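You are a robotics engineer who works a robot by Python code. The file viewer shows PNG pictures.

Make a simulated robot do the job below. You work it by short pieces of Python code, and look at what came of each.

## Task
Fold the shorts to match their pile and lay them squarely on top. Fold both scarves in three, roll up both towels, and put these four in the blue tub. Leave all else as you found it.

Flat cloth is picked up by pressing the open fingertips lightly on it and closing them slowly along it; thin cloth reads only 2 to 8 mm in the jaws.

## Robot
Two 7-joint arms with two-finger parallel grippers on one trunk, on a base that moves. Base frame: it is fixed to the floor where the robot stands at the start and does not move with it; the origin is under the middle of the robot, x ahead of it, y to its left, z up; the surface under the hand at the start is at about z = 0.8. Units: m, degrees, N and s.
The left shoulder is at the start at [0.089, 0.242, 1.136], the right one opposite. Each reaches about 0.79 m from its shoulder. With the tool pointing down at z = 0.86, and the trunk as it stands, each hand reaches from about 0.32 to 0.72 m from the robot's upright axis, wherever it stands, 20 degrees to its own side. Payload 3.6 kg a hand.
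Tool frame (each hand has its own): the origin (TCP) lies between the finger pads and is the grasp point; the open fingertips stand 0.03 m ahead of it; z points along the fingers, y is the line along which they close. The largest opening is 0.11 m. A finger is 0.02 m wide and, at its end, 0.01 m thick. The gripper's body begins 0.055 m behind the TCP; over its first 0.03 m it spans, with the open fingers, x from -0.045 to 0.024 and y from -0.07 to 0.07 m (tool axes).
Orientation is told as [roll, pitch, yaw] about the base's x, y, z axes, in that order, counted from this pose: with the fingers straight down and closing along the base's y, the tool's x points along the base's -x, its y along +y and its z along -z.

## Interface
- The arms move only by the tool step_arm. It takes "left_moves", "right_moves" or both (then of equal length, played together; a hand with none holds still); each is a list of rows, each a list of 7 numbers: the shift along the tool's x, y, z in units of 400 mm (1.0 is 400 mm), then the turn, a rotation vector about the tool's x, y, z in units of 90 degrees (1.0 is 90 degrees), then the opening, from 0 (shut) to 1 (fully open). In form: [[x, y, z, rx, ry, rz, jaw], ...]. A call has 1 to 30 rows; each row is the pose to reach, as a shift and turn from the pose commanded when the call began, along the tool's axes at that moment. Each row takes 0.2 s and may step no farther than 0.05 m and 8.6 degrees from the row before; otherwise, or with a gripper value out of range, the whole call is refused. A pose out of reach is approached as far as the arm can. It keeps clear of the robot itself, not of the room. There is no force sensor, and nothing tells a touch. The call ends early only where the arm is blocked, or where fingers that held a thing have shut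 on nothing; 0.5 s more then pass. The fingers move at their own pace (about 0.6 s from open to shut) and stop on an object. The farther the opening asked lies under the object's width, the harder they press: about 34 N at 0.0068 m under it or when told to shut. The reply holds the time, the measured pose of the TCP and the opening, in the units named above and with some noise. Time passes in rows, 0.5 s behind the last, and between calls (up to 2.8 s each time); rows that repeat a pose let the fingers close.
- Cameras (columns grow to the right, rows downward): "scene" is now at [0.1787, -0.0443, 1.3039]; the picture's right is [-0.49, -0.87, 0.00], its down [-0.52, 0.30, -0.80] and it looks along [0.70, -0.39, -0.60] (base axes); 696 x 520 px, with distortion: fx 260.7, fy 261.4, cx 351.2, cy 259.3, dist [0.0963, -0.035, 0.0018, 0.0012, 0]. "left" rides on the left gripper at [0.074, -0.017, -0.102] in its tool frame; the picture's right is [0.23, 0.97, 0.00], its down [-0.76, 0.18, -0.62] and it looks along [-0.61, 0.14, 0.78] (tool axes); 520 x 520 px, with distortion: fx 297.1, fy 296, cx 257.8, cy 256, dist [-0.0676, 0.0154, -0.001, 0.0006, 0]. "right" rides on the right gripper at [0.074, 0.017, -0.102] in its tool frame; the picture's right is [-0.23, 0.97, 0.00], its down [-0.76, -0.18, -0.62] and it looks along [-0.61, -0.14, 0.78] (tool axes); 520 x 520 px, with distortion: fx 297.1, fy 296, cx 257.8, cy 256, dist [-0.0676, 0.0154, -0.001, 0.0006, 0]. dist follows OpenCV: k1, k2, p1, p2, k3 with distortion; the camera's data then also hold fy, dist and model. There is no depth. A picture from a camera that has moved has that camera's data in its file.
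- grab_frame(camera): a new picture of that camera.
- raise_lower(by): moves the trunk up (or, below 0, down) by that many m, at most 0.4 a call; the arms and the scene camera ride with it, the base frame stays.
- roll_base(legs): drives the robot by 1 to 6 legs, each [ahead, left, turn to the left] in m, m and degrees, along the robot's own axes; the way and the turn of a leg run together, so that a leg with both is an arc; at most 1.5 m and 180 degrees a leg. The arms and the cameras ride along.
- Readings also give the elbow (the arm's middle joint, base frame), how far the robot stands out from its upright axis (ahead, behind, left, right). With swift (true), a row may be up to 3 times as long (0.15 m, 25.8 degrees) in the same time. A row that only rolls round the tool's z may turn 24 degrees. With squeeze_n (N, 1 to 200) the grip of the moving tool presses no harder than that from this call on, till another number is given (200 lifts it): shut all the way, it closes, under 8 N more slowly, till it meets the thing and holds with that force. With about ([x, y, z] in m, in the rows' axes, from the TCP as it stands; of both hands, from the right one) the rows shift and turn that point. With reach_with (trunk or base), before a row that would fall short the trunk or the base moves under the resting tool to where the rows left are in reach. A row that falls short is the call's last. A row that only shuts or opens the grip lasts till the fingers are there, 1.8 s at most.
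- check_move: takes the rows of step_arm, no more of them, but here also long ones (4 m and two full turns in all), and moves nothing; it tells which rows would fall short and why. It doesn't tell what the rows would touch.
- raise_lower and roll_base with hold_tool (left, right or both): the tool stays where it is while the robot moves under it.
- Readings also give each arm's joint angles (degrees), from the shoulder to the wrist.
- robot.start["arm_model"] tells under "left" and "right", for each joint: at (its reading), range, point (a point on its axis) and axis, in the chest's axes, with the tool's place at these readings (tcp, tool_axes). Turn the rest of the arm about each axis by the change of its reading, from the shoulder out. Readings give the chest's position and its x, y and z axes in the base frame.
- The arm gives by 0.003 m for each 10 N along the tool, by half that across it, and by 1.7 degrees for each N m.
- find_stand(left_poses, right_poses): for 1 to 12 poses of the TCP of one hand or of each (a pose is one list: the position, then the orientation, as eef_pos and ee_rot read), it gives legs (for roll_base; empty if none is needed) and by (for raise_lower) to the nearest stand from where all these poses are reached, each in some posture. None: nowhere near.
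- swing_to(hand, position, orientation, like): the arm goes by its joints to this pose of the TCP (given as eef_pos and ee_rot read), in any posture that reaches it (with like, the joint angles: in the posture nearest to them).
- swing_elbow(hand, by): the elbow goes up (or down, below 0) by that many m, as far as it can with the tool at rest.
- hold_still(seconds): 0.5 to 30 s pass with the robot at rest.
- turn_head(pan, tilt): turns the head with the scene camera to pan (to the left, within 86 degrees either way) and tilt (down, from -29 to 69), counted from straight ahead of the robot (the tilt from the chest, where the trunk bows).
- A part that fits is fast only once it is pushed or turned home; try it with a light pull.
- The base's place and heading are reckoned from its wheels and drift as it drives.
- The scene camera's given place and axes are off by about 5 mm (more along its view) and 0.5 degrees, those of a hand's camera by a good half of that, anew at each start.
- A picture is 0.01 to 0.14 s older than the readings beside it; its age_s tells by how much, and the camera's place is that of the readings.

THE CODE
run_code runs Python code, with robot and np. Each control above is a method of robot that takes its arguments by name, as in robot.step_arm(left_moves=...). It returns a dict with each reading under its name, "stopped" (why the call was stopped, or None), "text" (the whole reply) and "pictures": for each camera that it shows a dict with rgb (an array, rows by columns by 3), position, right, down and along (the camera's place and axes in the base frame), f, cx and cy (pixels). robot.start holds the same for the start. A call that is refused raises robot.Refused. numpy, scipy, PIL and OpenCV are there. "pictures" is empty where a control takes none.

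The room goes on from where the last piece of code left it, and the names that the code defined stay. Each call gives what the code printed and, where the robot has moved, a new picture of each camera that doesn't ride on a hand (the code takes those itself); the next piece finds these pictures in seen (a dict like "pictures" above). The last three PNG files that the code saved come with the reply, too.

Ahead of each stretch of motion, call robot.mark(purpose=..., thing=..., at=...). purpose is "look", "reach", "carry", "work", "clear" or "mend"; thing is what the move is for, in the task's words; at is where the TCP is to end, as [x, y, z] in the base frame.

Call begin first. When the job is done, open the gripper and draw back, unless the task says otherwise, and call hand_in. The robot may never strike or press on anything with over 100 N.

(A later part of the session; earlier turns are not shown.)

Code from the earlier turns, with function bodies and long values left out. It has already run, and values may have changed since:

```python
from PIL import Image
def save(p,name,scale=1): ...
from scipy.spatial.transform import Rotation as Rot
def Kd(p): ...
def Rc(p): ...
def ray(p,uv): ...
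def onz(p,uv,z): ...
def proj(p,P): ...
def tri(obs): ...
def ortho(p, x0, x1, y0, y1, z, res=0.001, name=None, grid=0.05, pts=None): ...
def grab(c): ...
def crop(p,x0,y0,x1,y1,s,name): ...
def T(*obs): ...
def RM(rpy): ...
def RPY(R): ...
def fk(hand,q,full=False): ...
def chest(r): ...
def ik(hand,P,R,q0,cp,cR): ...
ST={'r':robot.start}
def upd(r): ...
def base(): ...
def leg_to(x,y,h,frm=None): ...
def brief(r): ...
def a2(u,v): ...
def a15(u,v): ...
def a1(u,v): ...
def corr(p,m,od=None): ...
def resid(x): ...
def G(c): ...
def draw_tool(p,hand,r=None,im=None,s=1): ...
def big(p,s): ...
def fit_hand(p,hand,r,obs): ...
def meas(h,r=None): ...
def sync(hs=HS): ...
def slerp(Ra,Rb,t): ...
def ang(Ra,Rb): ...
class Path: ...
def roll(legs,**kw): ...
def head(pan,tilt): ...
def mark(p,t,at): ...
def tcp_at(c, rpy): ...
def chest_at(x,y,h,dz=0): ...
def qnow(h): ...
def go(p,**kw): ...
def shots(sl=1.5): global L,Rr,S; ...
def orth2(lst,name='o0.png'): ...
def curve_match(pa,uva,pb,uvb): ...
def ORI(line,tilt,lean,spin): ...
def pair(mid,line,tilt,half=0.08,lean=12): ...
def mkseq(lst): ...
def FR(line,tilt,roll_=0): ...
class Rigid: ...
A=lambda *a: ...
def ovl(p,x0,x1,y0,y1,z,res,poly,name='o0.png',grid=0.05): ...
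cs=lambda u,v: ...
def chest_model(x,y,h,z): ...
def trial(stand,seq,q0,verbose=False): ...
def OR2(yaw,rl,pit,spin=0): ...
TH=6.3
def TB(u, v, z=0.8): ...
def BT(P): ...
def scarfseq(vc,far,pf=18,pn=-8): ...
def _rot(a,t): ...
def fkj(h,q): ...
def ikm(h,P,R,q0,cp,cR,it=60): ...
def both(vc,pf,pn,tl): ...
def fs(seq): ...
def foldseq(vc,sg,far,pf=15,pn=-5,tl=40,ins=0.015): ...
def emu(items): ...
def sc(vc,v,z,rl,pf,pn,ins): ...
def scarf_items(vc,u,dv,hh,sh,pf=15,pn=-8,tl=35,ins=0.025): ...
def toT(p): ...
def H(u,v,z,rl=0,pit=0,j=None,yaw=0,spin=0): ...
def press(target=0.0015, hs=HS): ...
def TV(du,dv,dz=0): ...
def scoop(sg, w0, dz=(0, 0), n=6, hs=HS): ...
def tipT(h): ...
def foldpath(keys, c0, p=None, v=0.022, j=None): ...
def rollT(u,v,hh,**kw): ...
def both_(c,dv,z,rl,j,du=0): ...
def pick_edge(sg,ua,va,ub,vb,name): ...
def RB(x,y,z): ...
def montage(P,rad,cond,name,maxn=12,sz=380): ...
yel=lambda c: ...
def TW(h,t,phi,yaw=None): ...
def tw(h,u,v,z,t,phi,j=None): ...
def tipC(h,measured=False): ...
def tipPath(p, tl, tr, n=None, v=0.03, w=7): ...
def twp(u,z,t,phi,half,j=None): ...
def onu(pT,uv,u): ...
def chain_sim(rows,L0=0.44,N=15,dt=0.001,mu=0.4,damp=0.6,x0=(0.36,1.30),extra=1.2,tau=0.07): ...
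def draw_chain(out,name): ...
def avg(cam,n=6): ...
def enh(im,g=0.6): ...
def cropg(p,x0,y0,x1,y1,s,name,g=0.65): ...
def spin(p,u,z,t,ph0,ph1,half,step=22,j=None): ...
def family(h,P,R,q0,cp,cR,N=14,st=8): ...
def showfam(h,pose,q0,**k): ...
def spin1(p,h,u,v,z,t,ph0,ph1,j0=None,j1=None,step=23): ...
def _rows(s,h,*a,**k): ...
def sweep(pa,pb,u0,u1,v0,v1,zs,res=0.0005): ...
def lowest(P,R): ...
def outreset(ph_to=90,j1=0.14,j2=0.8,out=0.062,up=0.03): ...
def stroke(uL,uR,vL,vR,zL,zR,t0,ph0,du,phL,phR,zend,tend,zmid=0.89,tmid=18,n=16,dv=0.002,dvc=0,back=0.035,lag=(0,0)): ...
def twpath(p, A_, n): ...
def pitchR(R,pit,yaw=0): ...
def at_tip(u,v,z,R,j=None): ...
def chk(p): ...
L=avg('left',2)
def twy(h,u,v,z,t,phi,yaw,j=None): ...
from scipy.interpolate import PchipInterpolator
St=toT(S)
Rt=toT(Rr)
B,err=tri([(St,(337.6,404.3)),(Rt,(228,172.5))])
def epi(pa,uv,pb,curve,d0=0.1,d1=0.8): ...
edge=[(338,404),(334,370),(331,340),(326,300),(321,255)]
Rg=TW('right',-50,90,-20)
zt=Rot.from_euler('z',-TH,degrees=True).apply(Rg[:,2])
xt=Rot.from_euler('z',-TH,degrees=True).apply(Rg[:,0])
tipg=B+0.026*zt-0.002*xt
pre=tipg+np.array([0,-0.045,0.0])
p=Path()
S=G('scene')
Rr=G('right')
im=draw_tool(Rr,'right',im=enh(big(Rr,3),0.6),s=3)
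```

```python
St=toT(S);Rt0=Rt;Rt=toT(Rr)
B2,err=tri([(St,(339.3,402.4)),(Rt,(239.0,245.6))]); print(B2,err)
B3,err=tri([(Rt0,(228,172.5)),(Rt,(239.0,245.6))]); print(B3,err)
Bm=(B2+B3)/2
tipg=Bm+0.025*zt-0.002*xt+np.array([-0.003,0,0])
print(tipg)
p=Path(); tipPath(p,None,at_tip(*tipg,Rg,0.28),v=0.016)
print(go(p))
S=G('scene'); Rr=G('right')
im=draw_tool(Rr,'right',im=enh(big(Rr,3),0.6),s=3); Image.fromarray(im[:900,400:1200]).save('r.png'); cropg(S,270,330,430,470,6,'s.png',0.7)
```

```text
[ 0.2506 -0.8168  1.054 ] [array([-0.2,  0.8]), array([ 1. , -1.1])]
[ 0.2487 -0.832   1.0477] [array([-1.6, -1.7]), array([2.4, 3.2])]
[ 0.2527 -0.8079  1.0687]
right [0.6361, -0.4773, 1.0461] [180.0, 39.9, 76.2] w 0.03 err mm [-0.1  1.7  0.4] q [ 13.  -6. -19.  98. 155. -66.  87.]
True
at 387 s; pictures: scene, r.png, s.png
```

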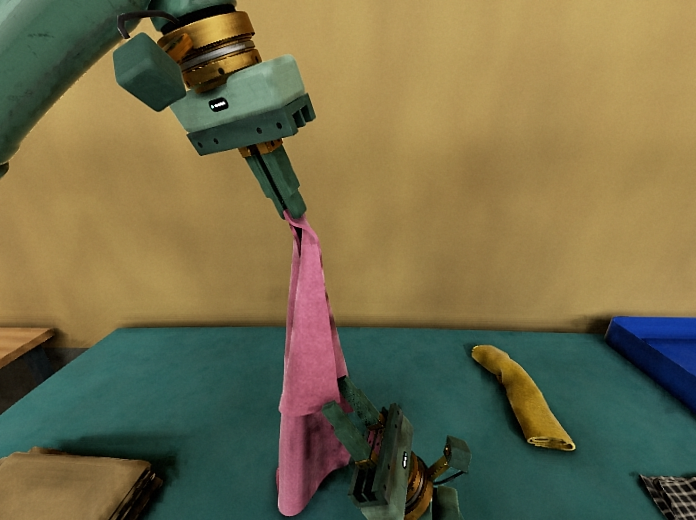

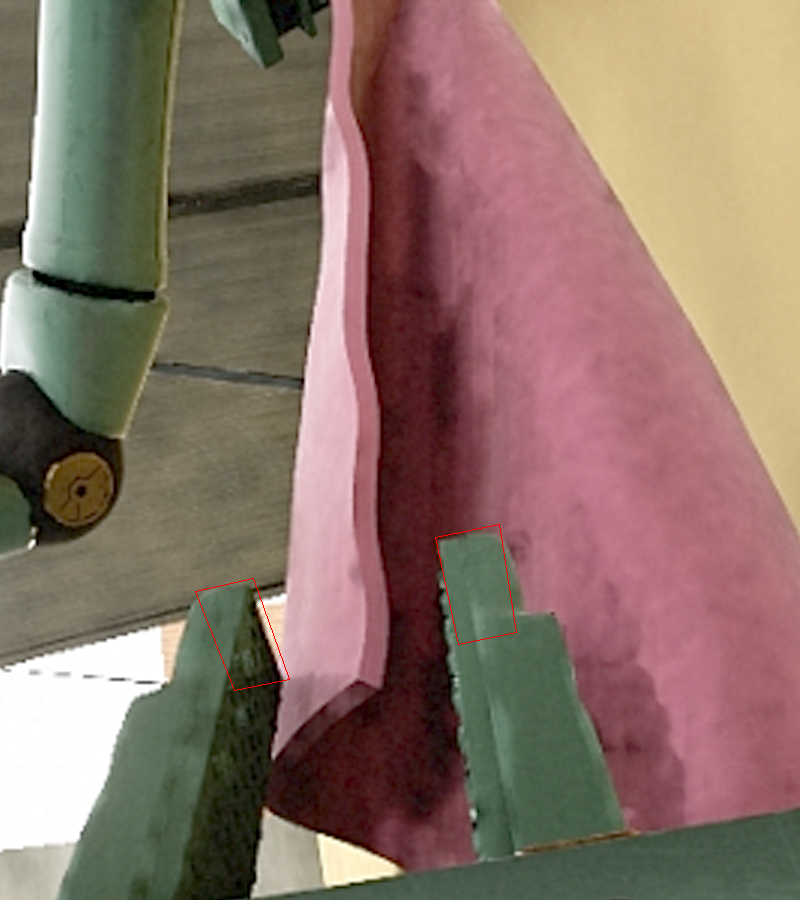

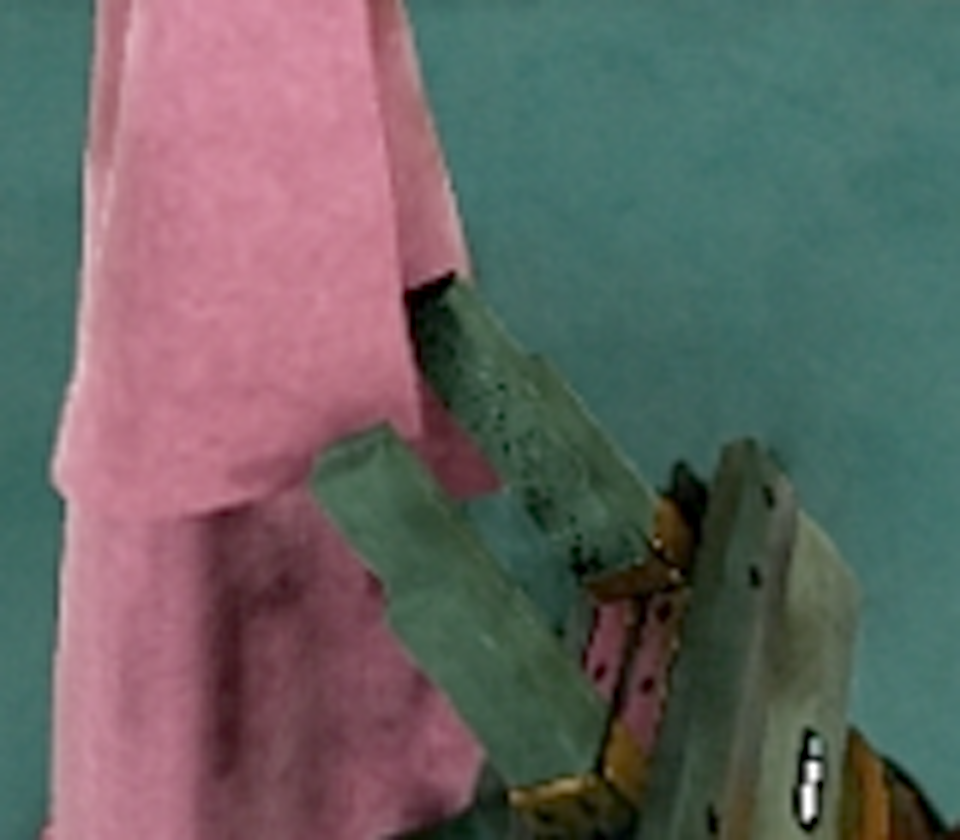

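```python
St=toT(S);Rt=toT(Rr)
B4,err=tri([(St,(339.6,402.8)),(Rt,(256.5,226.5))]); d=B4-tipC('right',True); print(B4,err,'along',d@zt,'x',d@xt)
mv=(d@zt+0.025)*zt+(d@xt-0.003)*xt; print(mv)
mv=np.clip(mv,-0.014,0.014)
p=Path(); tg=tipC('right')+mv
tipPath(p,None,at_tip(*tg,Rg,0.24),n=1); tipPath(p,None,at_tip(*tg,Rg,0.0),n=2); tipPath(p,None,at_tip(*tg,Rg,0.0),n=1)
print(go(p))
S=G('scene'); Rr=G('right')
im=draw_tool(Rr,'right',im=enh(big(Rr,3),0.6),s=3); Image.fromarray(im[:900,400:1200]).save('r.png'); cropg(S,270,330,430,470,6,'s.png',0.7)
```

```text
[ 0.2509 -0.8175  1.0536] [array([-0.1,  0.4]), array([ 0.7, -0.8])] along -0.01908872550194817 x -0.0013142643282380495
[0.0024 0.0067 0.0018]
right [0.6379, -0.4705, 1.0475] [-180.0, 40.0, 76.2] w 0.0037 err mm [0.  1.6 0. ] q [ 14.  -6. -21.  98. 156. -64.  85.]
True
at 392 s; pictures: scene, r.png, s.png
```

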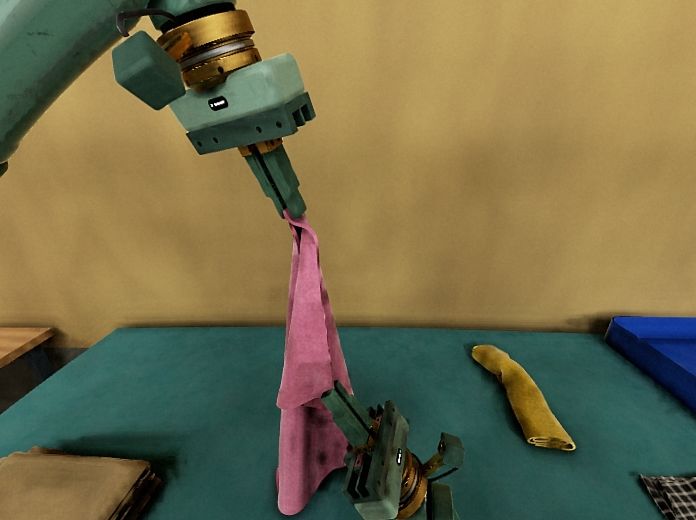

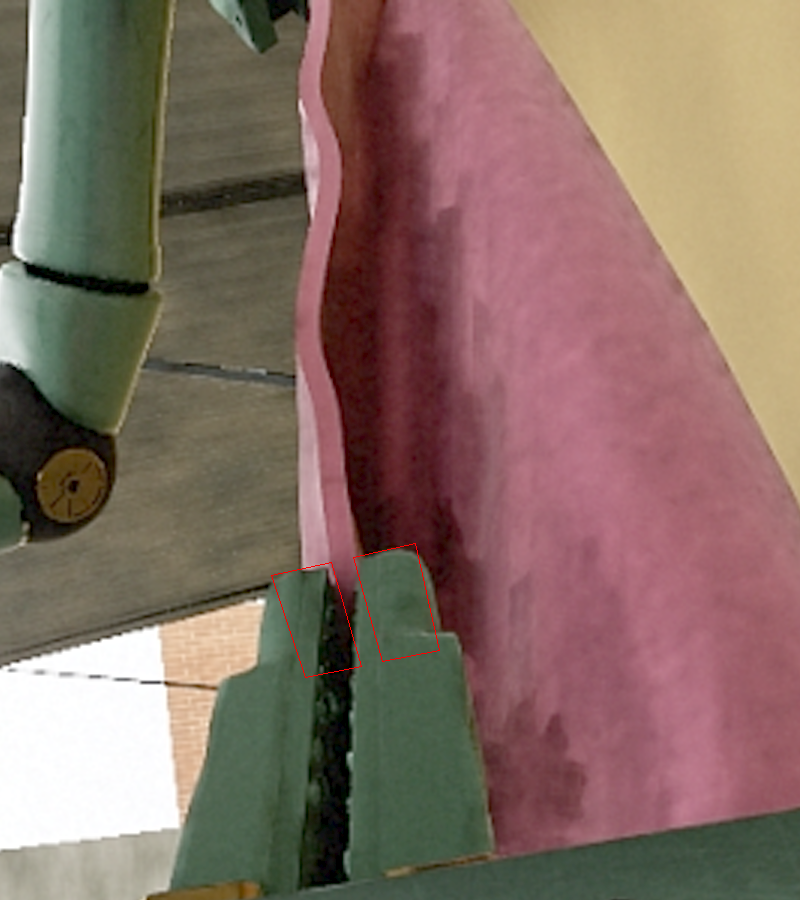

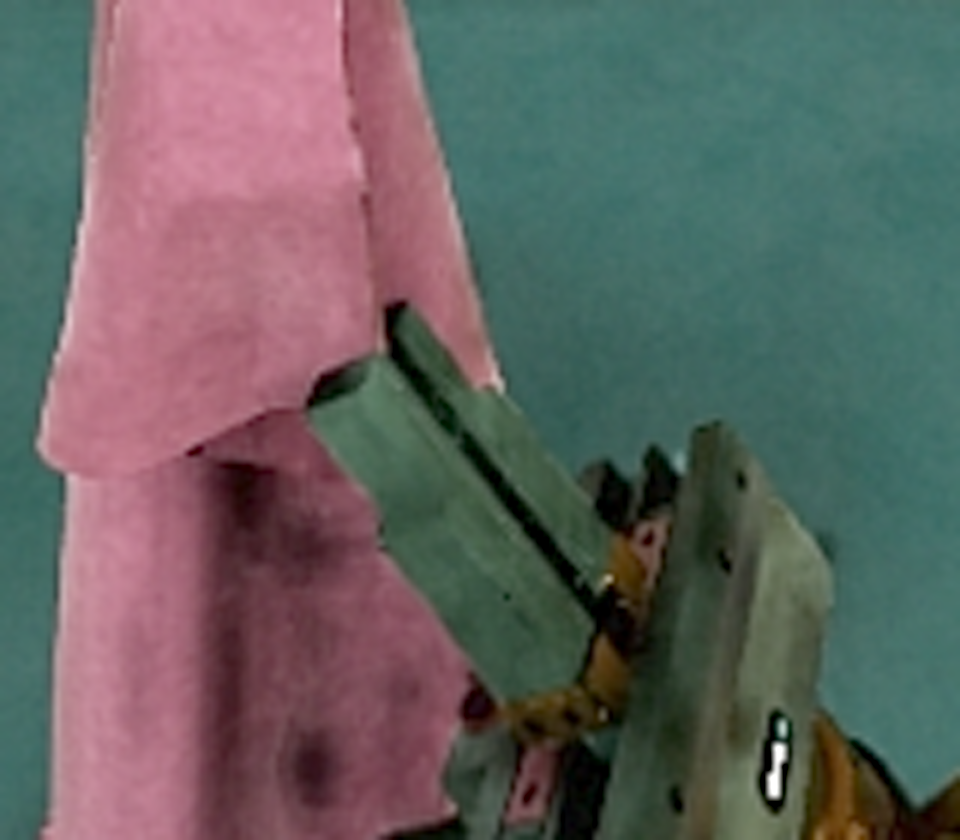

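```python
VC=-0.82; tr=tipC('right'); tl=tipC('left'); print(tl,tr)
K=np.array([(*tl,66,-68,45),(0.29,-0.755,1.295,62,-25,40),(0.27,-0.735,1.29,48,22,26),(0.25,-0.715,1.285,26,55,10),(0.242,VC+0.115,1.28,6,70,-1)],float)
KR=np.array([(*tr,-50,90,-20),(0.25,-0.855,1.115,-38,88,-16),(0.245,-0.895,1.18,-22,82,-10),(0.24,-0.922,1.24,-7,75,-5),(0.238,VC-0.115,1.28,6,70,-1)],float)
fL=PchipInterpolator(np.linspace(0,1,len(K)),K); fR=PchipInterpolator(np.linspace(0,1,len(KR)),KR); N=14
p=Path()
for i in range(1,N+1): p.to(l=twy('left',*fL(i/N)),r=twy('right',*fR(i/N)),n=1)
print([round(np.linalg.norm(fL(i/N)[:3]-fR(i/N)[:3]),3) for i in range(N+1)])
mark('work','pink towel',TB(0.24,VC,1.28))
print(go(p,swift=True))
shots(); S=G('scene'); cropg(S,180,100,520,500,2.5,'s.png',0.8)
```

```text
[ 0.3   -0.77   1.295] [ 0.2551 -0.8012  1.0704]
[np.float64(0.231), np.float64(0.224), np.float64(0.218), np.float64(0.212), np.float64(0.207), np.float64(0.201), np.float64(0.197), np.float64(0.196), np.float64(0.198), np.float64(0.203), np.float64(0.209), np.float64(0.215), np.float64(0.221), np.float64(0.226), np.float64(0.23)]
left [0.616, -0.3288, 1.2832] [-73.4, 69.3, 21.0] w 0.0042 err mm [-0.1  0.7  0.1] q [ 82.  60. -40. 110. 164. -67. 138.]
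right [0.6423, -0.6162, 1.2828] [72.8, 69.1, -10.9] w 0.0035 err mm [-0.6  1.7 -0.3] q [ 75.  48. -29. 111. 151. -72. 151.]
True
at 396 s; pictures: scene, h.png, s.png
```

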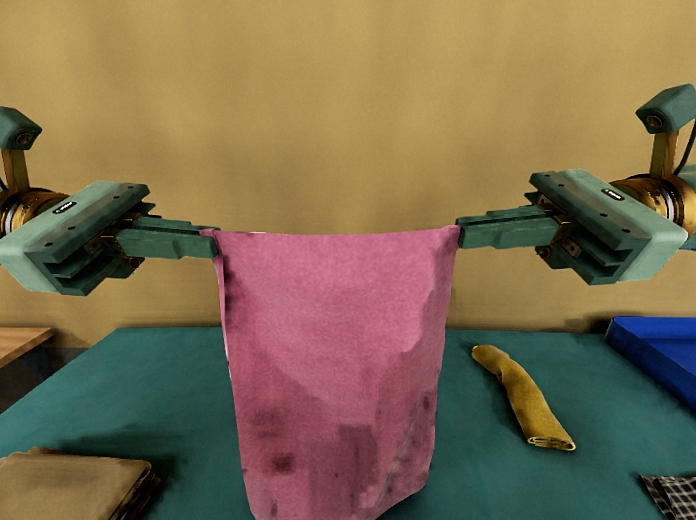

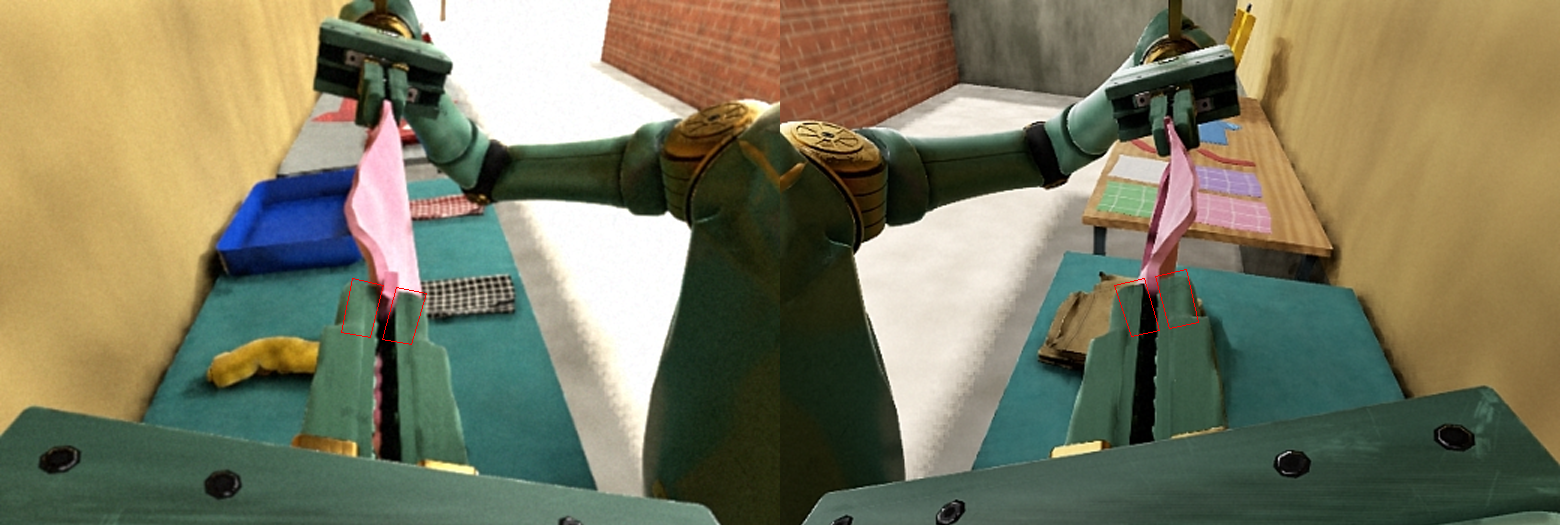

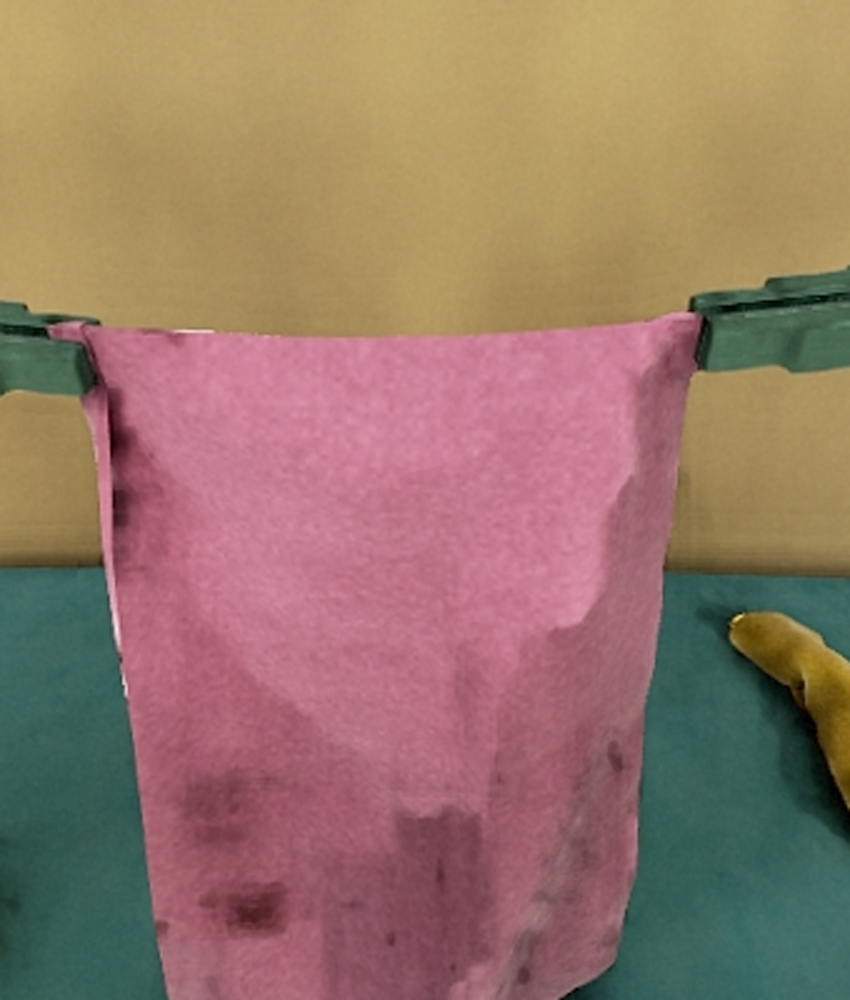

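```python
p=Path(); tipPath(p,*twp(0.27,1.28,4,68,0.1185),n=2)
mark('work','pink towel',TB(0.27,VC,1.28))
print(go(p))
head(0,34)
shots(); S=G('scene'); cropg(S,180,100,520,500,2.5,'s.png',0.8)
```

```text
left [0.6451, -0.3222, 1.2819] [-79.3, 67.7, 15.4] w 0.0042 err mm [-0.5  0.4 -0.2] q [ 76.  52. -32. 104. 160. -74. 140.]
right [0.6725, -0.6168, 1.2824] [79.4, 67.5, -4.5] w 0.0035 err mm [-0.6  1.4  0.3] q [ 75.  44. -28. 105. 152. -74. 146.]
True
at 399 s; pictures: scene, h.png, s.png
```

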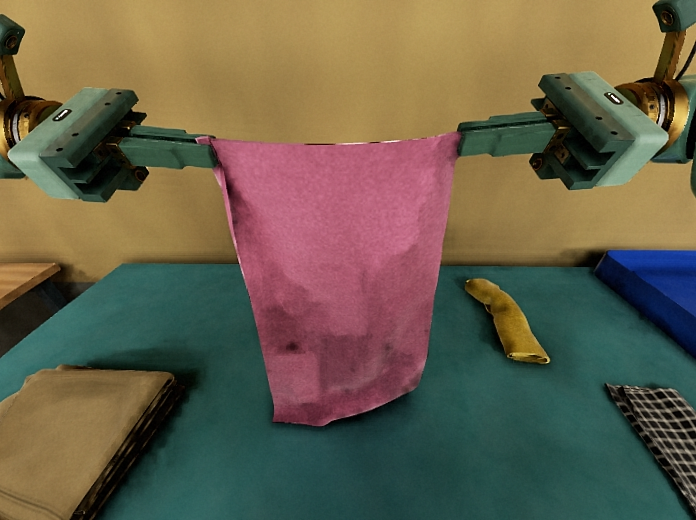

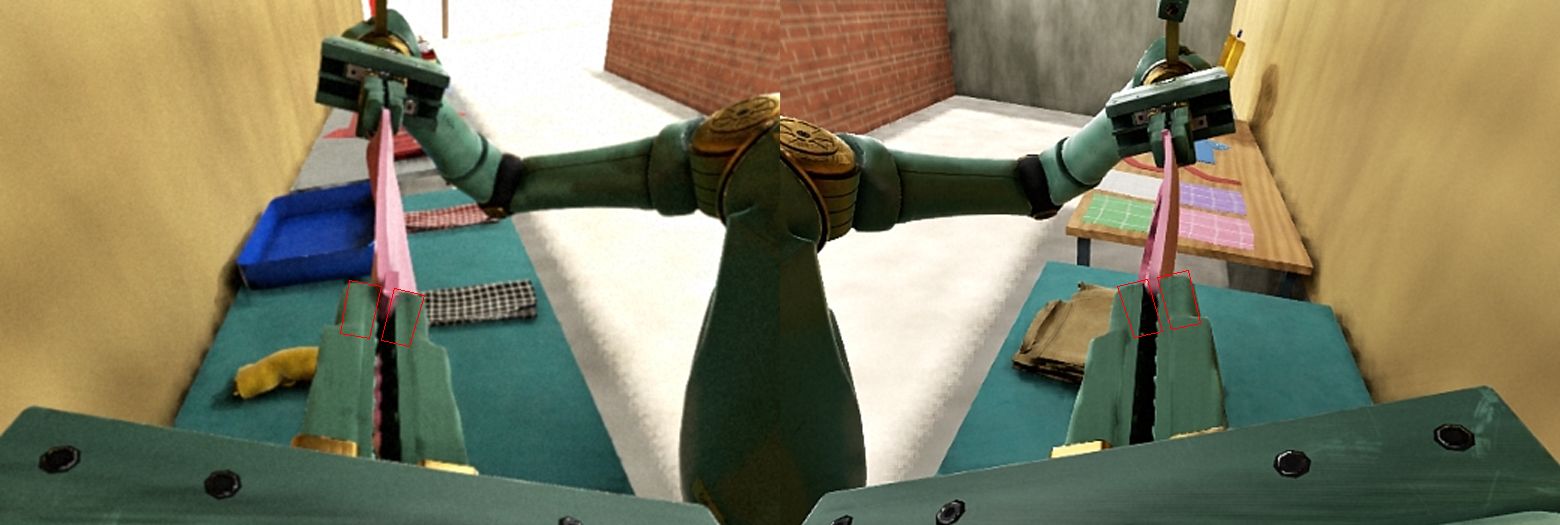

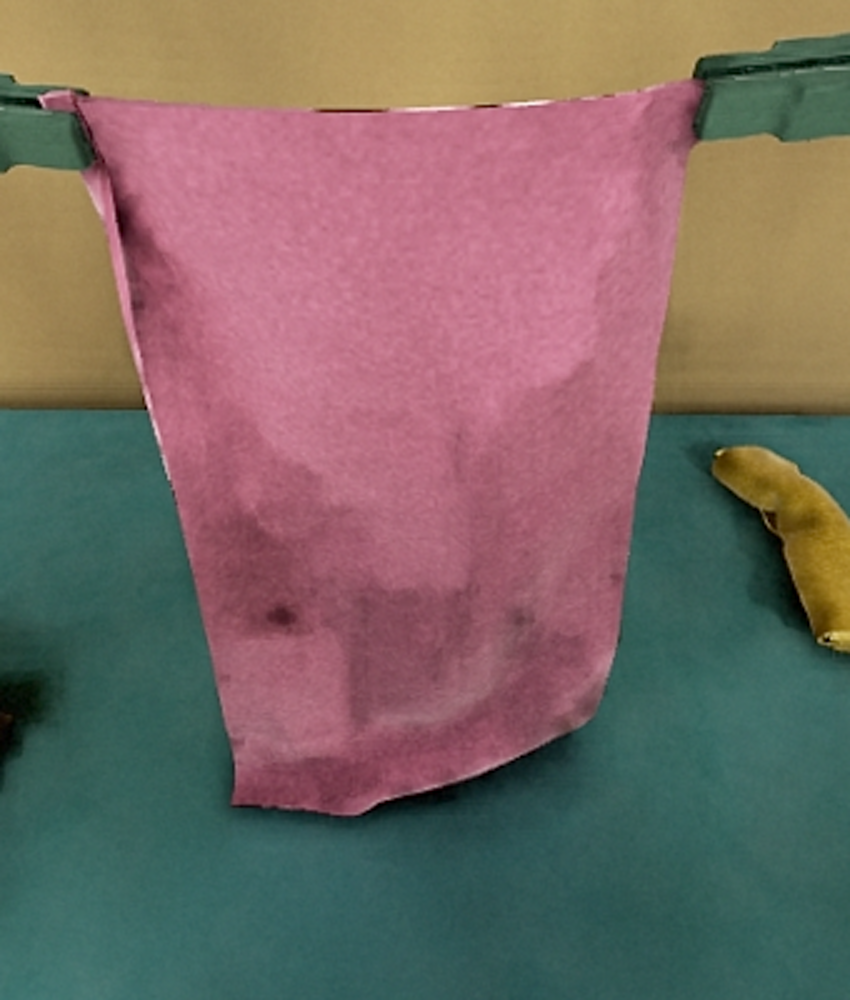

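```python
p=Path(); tipPath(p,*twp(0.27,1.28,4,61,0.1208),n=1); spin(p,0.27,1.28,4,61,-110,0.1208)
print(go(p))
shots(); S=G('scene'); cropg(S,180,100,520,460,2.5,'s.png',0.8)
```

```text
left [0.6438, -0.3202, 1.2823] [78.4, -69.7, -163.7] w 0.0041 err mm [-1.6  0.1  0.2] q [  67.   15.    9.  104.  147. -122.    5.]
right [0.6721, -0.6195, 1.2825] [-78.0, -69.8, 174.2] w 0.0034 err mm [-1.2  1.   0.4] q [  68.    9.    8.  105.  142. -123.    7.]
True
at 403 s; pictures: scene, h.png, s.png
```

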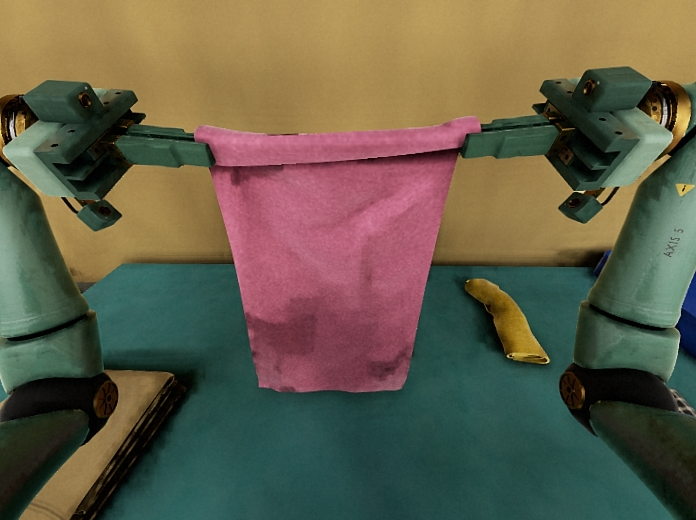

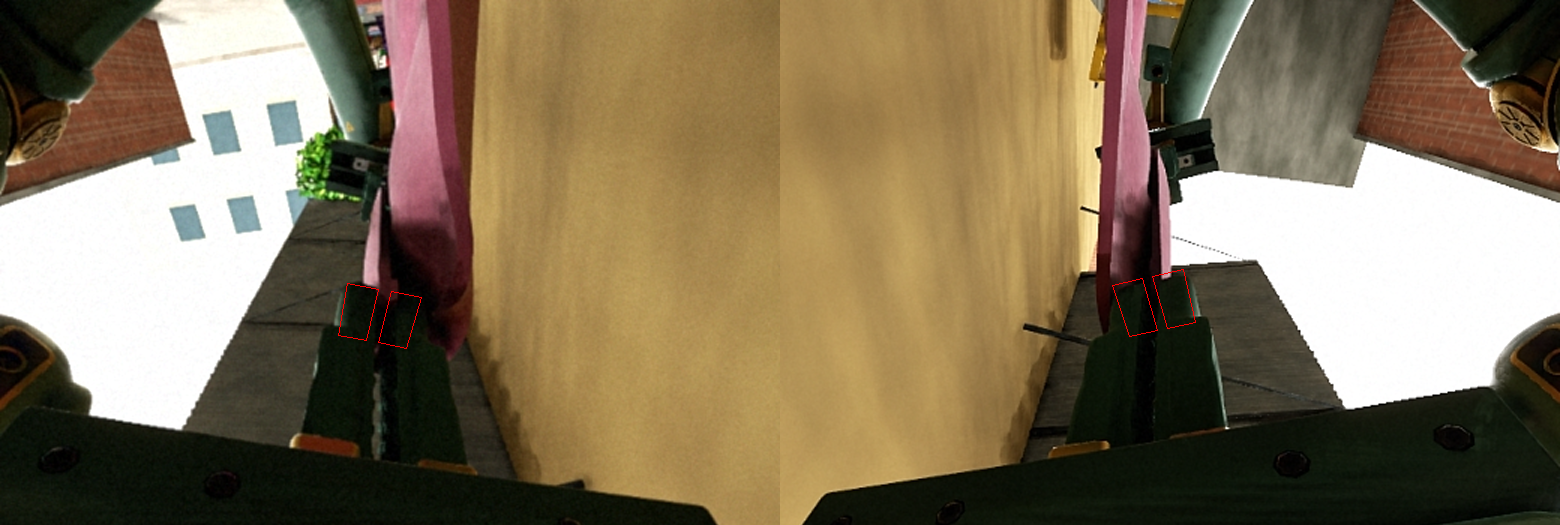

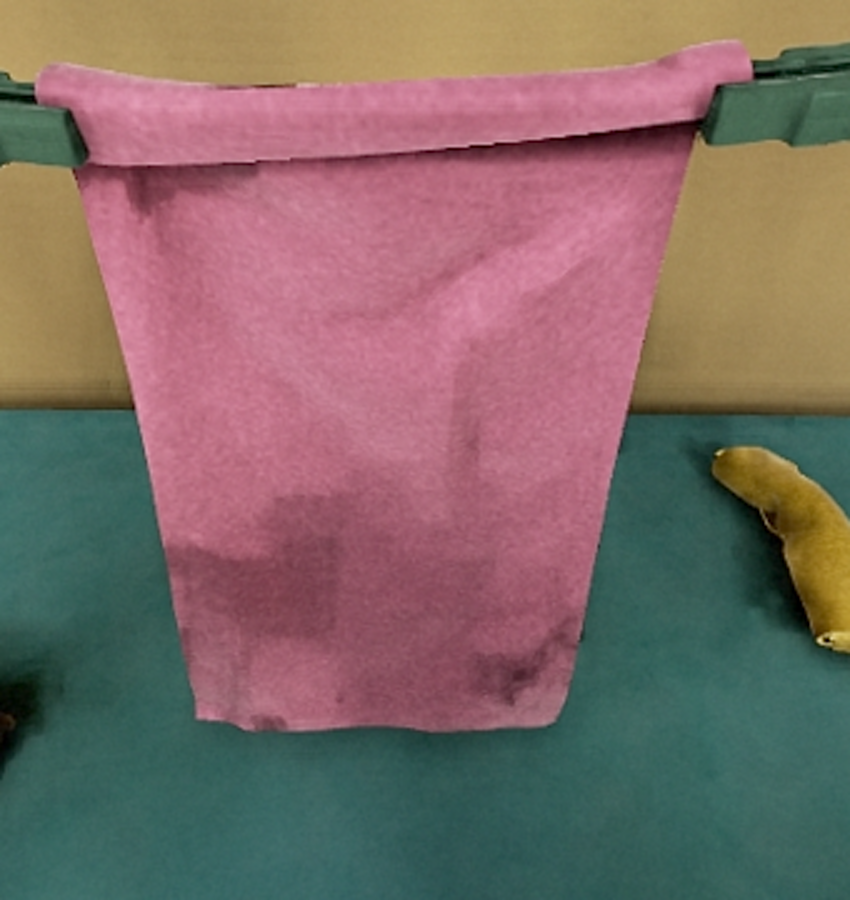

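```python
def twp_path(K,Ns):
    K=np.array(K,float); idx=np.r_[0,np.cumsum(Ns)]; f_=PchipInterpolator(idx,K); p=Path()
    for i in range(1,idx[-1]+1):
        a,b=twp(*f_(i)); p.to(l=a,r=b,n=1)
    return p
for u0 in (0.03,0.05,0.07,0.09):
    K=[(0.27,1.28,4,-110,0.1208),(0.12,1.25,5,-262,0.1208),(u0,1.175,10,-270,0.1205),(u0+0.03,1.08,14,-266,0.120),(u0+0.11,0.985,18,-258,0.120),(0.25,0.90,24,-246,0.1195),(0.335,0.838,31,-232,0.1185)]
    p=twp_path(K,[8,3,3,3,3,4]); tx=chk(p); print(u0,tx[:300])
    if 'every row' in tx: break
print(np.round([lowest(*x[:2]) for x in p.p['left'][-5:]],3))
St=toT(S); print(np.round(onu(St,[(260,388),(403,390),(330,392)],0.285),3))
```

```text
0.03 left hand would fall short: row 10, 11, 12, 13, 14, 15, 16 (row 10: joint 4 at its end (1 is at the shoulder); short by 0.048 m and 4.0 degrees; another posture of the arm reaches the last pose; with reach_with the robot looks for a place from which the rows are in reach)
right hand would fall short
0.05 left hand would fall short: row 10, 11, 12, 13, 14, 15 (row 10: joint 4 at its end (1 is at the shoulder); short by 0.035 m and 3.0 degrees; another posture of the arm reaches the last pose; with reach_with the robot looks for a place from which the rows are in reach)
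right hand would fall short: ro
0.07 left hand would fall short: row 10, 11, 12, 13, 14 (row 10: joint 4 at its end (1 is at the shoulder); short by 0.021 m and 2.0 degrees; another posture of the arm reaches the last pose; with reach_with the robot looks for a place from which the rows are in reach)
right hand would fall short: row 10
0.09 left hand would fall short: row 11, 12, 13 (row 11: joint 4 at its end (1 is at the shoulder); short by 0.03 m and 2.0 degrees; another posture of the arm reaches the last pose; with reach_with the robot looks for a place from which the rows are in reach)
right hand would fall short: row 10, 11, 12,
[0.871 0.852 0.836 0.823 0.814]
[[ 0.285 -0.66   0.848]
 [ 0.285 -0.935  0.827]
 [ 0.285 -0.792  0.825]]
at 404 s; pictures: scene
```

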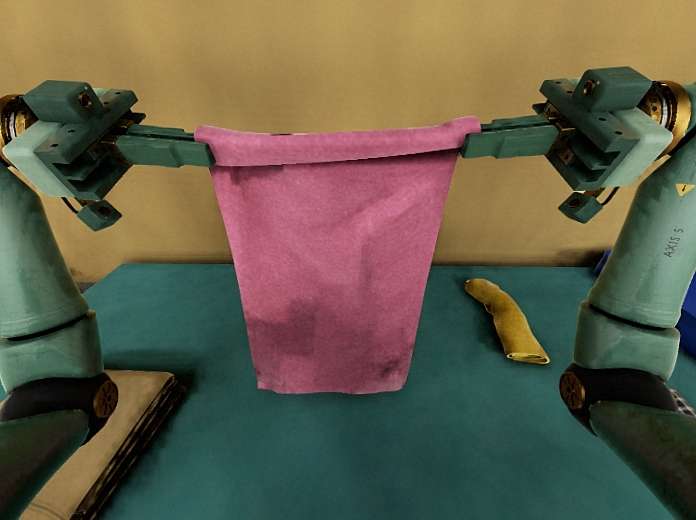

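```python
roll([[-0.11,0,0]]); tl=tipC('left');tr=tipC('right'); print(tl,tr)
VC=(tl[1]+tr[1])/2; u1=(tl[0]+tr[0])/2
for u0 in (0.02,0.035,0.05):
    K=[(u1,1.28,4,-110,0.1208),(0.05,1.23,5,-264,0.1208),(u0,1.165,10,-270,0.1205),(u0+0.035,1.07,14,-266,0.120),(0.14,0.97,19,-257,0.120),(0.20,0.885,26,-243,0.1195),(0.22,0.84,31,-232,0.1185)]
    p=twp_path(K,[8,3,3,3,3,2]); tx=chk(p); print(u0,tx[:300])
    if 'every row' in tx: break
mark('work','pink towel',TB(0.34,VC,0.85))
if 'every row' in tx and p.run(swift=True):
    head(0,48)
    shots(); S=avg('scene',2); cropg(S,230,230,470,460,4,'s.png',0.7)
```

```text
base [0.0933, -0.5354, 4.5] None
[ 0.1614 -0.6971  1.2799] [ 0.157  -0.9379  1.28  ]
0.02 every row is in reach
Traceback (most recent call last):
  File "code177", line 9, in <module>
    if 'every row' in tx and p.run(swift=True):
                             ~~~~~^^^^^^^^^^^^
  File "code11", line 59, in run
    r=upd(robot.step_arm(**{h+'_moves':s.rows(h,i,j) for h in s.used},**kw))
          ~~~~~~~~~~~~~~^^^^^^^^^^^^^^^^^^^^^^^^^^^^^^^^^^^^^^^^^^^^^^^^^^^
Refused: row 1 steps farther than a row can; nothing moved
at 406 s; pictures: scene
```

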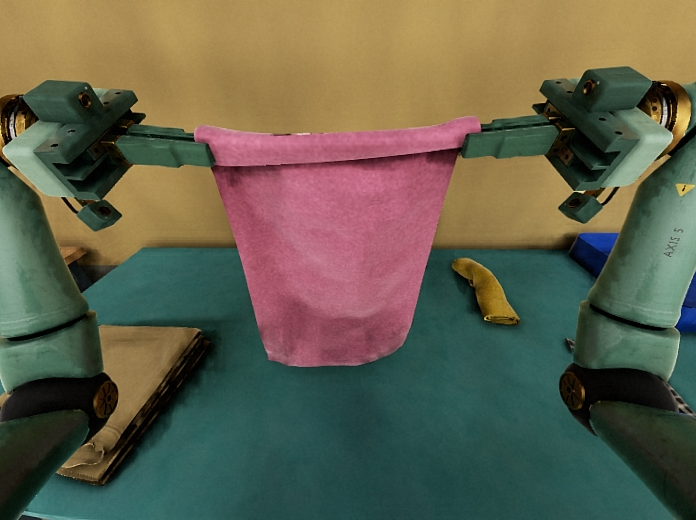

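```python
u0=0.025
K=[(u1,1.28,4,-110,0.1208),(u1-0.008,1.278,4,-125,0.1208),(0.10,1.26,4,-205,0.1208),(0.045,1.22,6,-264,0.1208),(u0,1.165,10,-270,0.1205),(u0+0.035,1.07,14,-266,0.120),(0.14,0.97,19,-257,0.120),(0.20,0.885,26,-243,0.1195),(0.22,0.84,31,-232,0.1185)]
p=twp_path(K,[1,4,4,2,3,3,3,2])
if go(p,swift=True):
    head(0,48)
    shots(); S=avg('scene',2); cropg(S,230,230,470,460,4,'s.png',0.7)
```

```text
left [0.5959, -0.3298, 0.8553] [45.5, 42.5, 151.8] w 0.0041 err mm [-0.2  0.  -0.2] q [  37.   -4.   20.   81.  115. -153. -163.]
right [0.6231, -0.6171, 0.8559] [-46.0, 42.5, -141.4] w 0.0034 err mm [ 0.4 -0.1  0.4] q [  37.   -6.   16.   80.  108. -146. -168.]
at 416 s; pictures: scene, h.png, s.png
```

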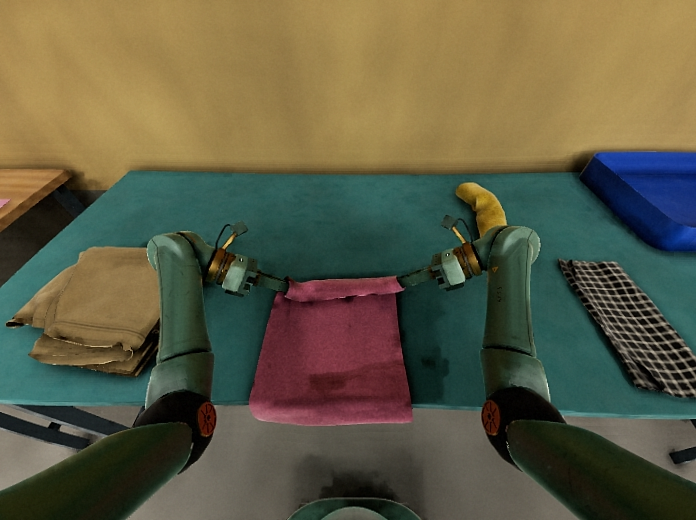

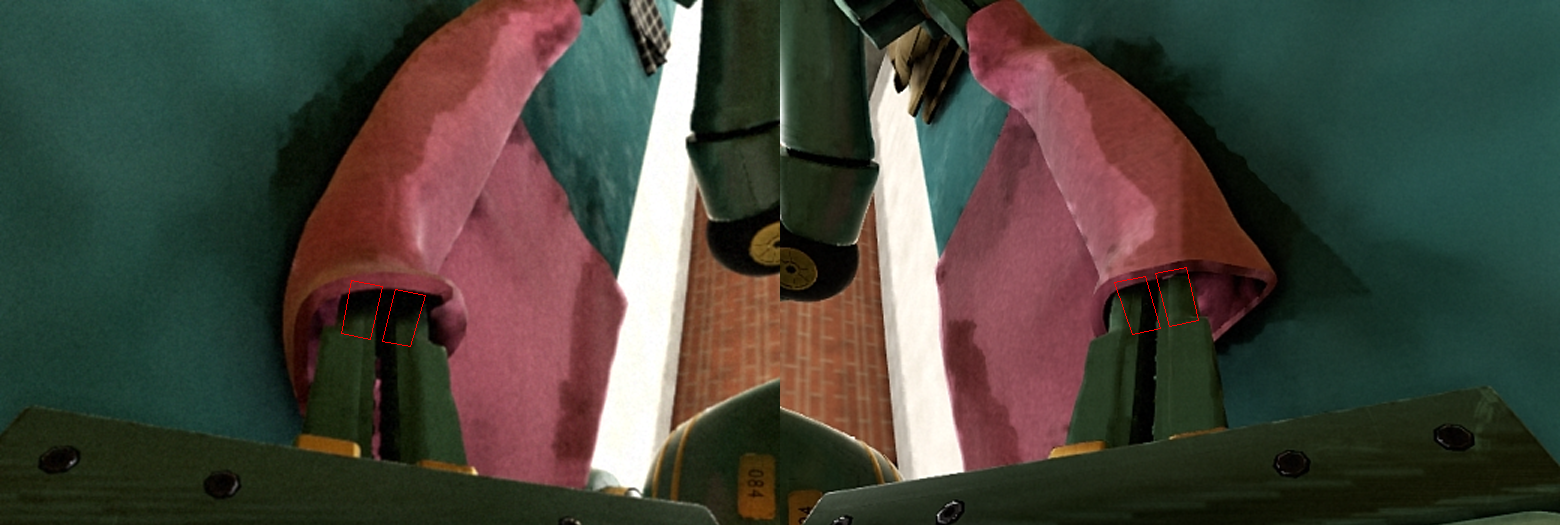

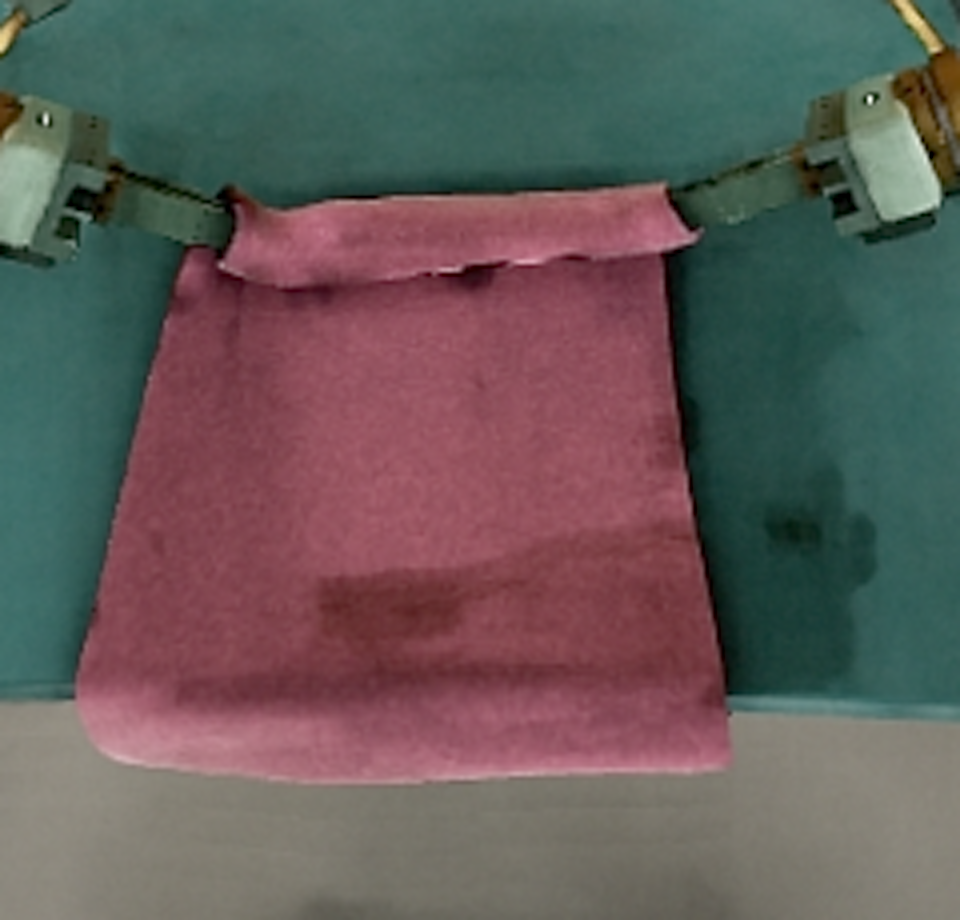

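```python
roll([[0.112,0,0]]); tl=tipC('left');tr=tipC('right'); print(tl,tr)
shots(); S=avg('scene',3)
im=ortho(toT(S),-0.05,0.42,-1.05,-0.58,0.803,0.0005); Image.fromarray(enh(im,0.7)).save('o.png')
```

```text
base [0.2038, -0.5259, 4.5] None
[ 0.3354 -0.7033  0.8406] [ 0.3314 -0.9402  0.8412]
at 418 s; pictures: scene, h.png, o.png
```

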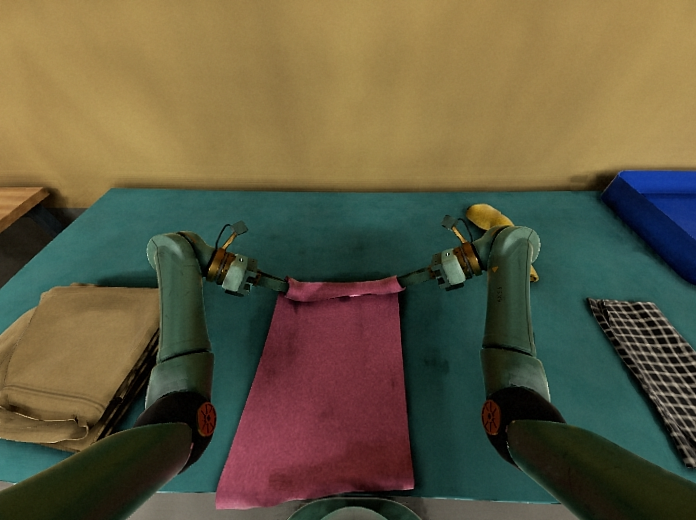

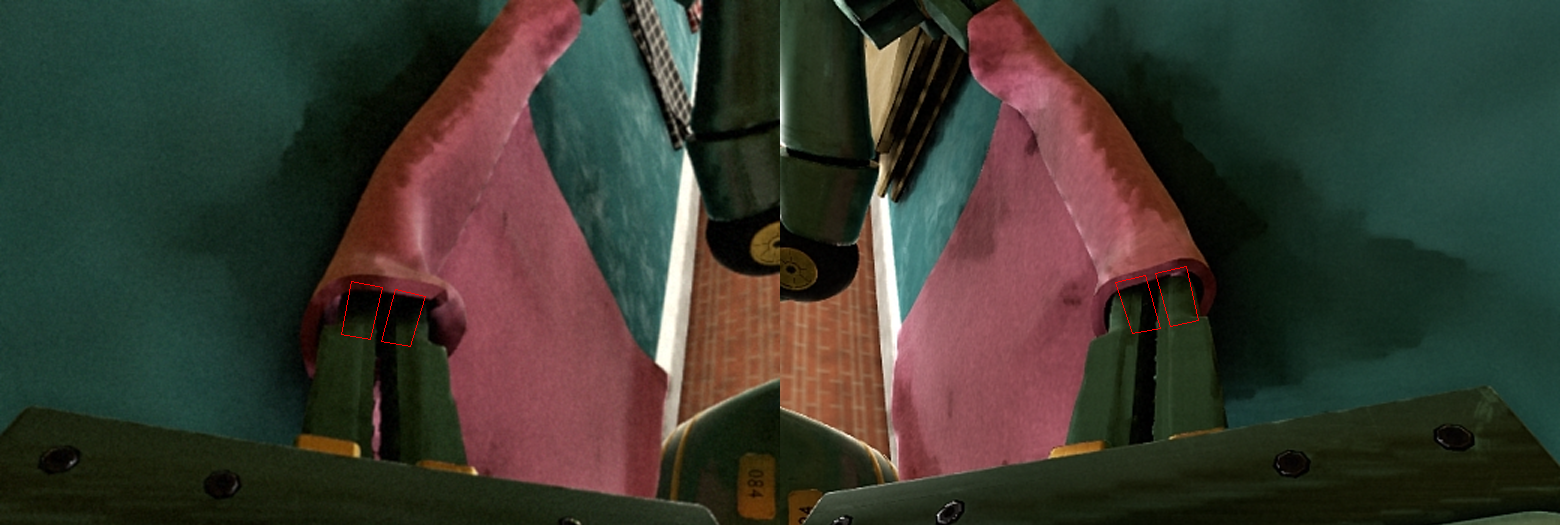

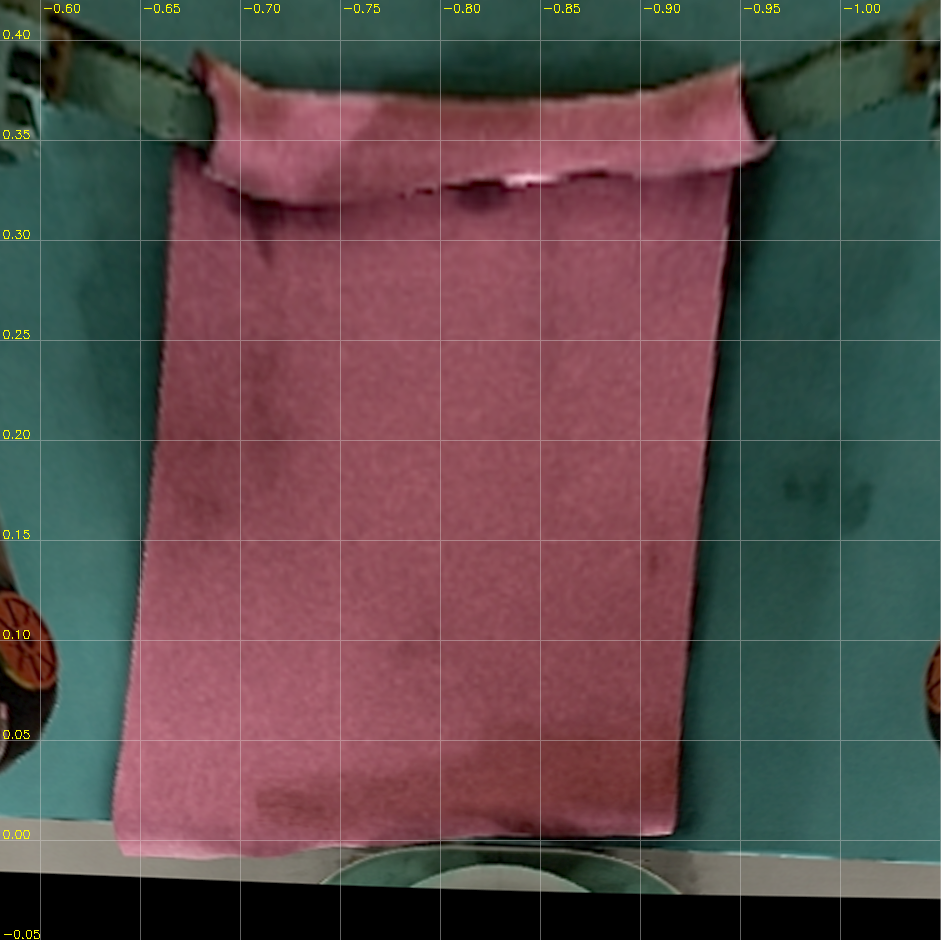

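```python
VC=(tl[1]+tr[1])/2
mark('reach','pink towel',TB(0.34,-0.68,0.83))
p=Path()
a,b=twp(0.333,0.833,35,-228,0.1175); b=(b[0]-[0,0,0.003],b[1],None); tipPath(p,a,b,n=1)
p.to(l=(a[0],a[1],0.11),n=2)
p.to(l=tw('left',0.335,VC+0.1175+0.045,0.856,35,-228,0.11),n=3)
spin1(p,'left',0.335,VC+0.1625,0.856,35,-228,90,0.11,0.65)
print(len(p),min(lowest(*x[:2]) for x in p.p['left']),go(p))
shots(); S=avg('scene',3); cropg(S,250,250,430,330,7,'s.png',0.7)
im=ortho(toT(L),0.24,0.42,-0.84,-0.62,0.814,0.00025); Image.fromarray(enh(im,0.7)).save('o.png')
```

```text
left [0.7046, -0.2791, 0.873] [0.8, 54.9, 96.1] w 0.0719 err mm [ 0.6 -0.1 -0.2] q [ 49.  46. -45.  83. 134. -83. 128.]
right [0.7358, -0.6065, 0.8469] [-43.4, 37.5, -141.8] w 0.0034 err mm [ 0.5  0.2 -0.3] q [  37.   -6.   15.   81.  103. -145. -165.]
20 0.8159919306685087 True
at 423 s; pictures: scene, h.png, s.png, o.png
```

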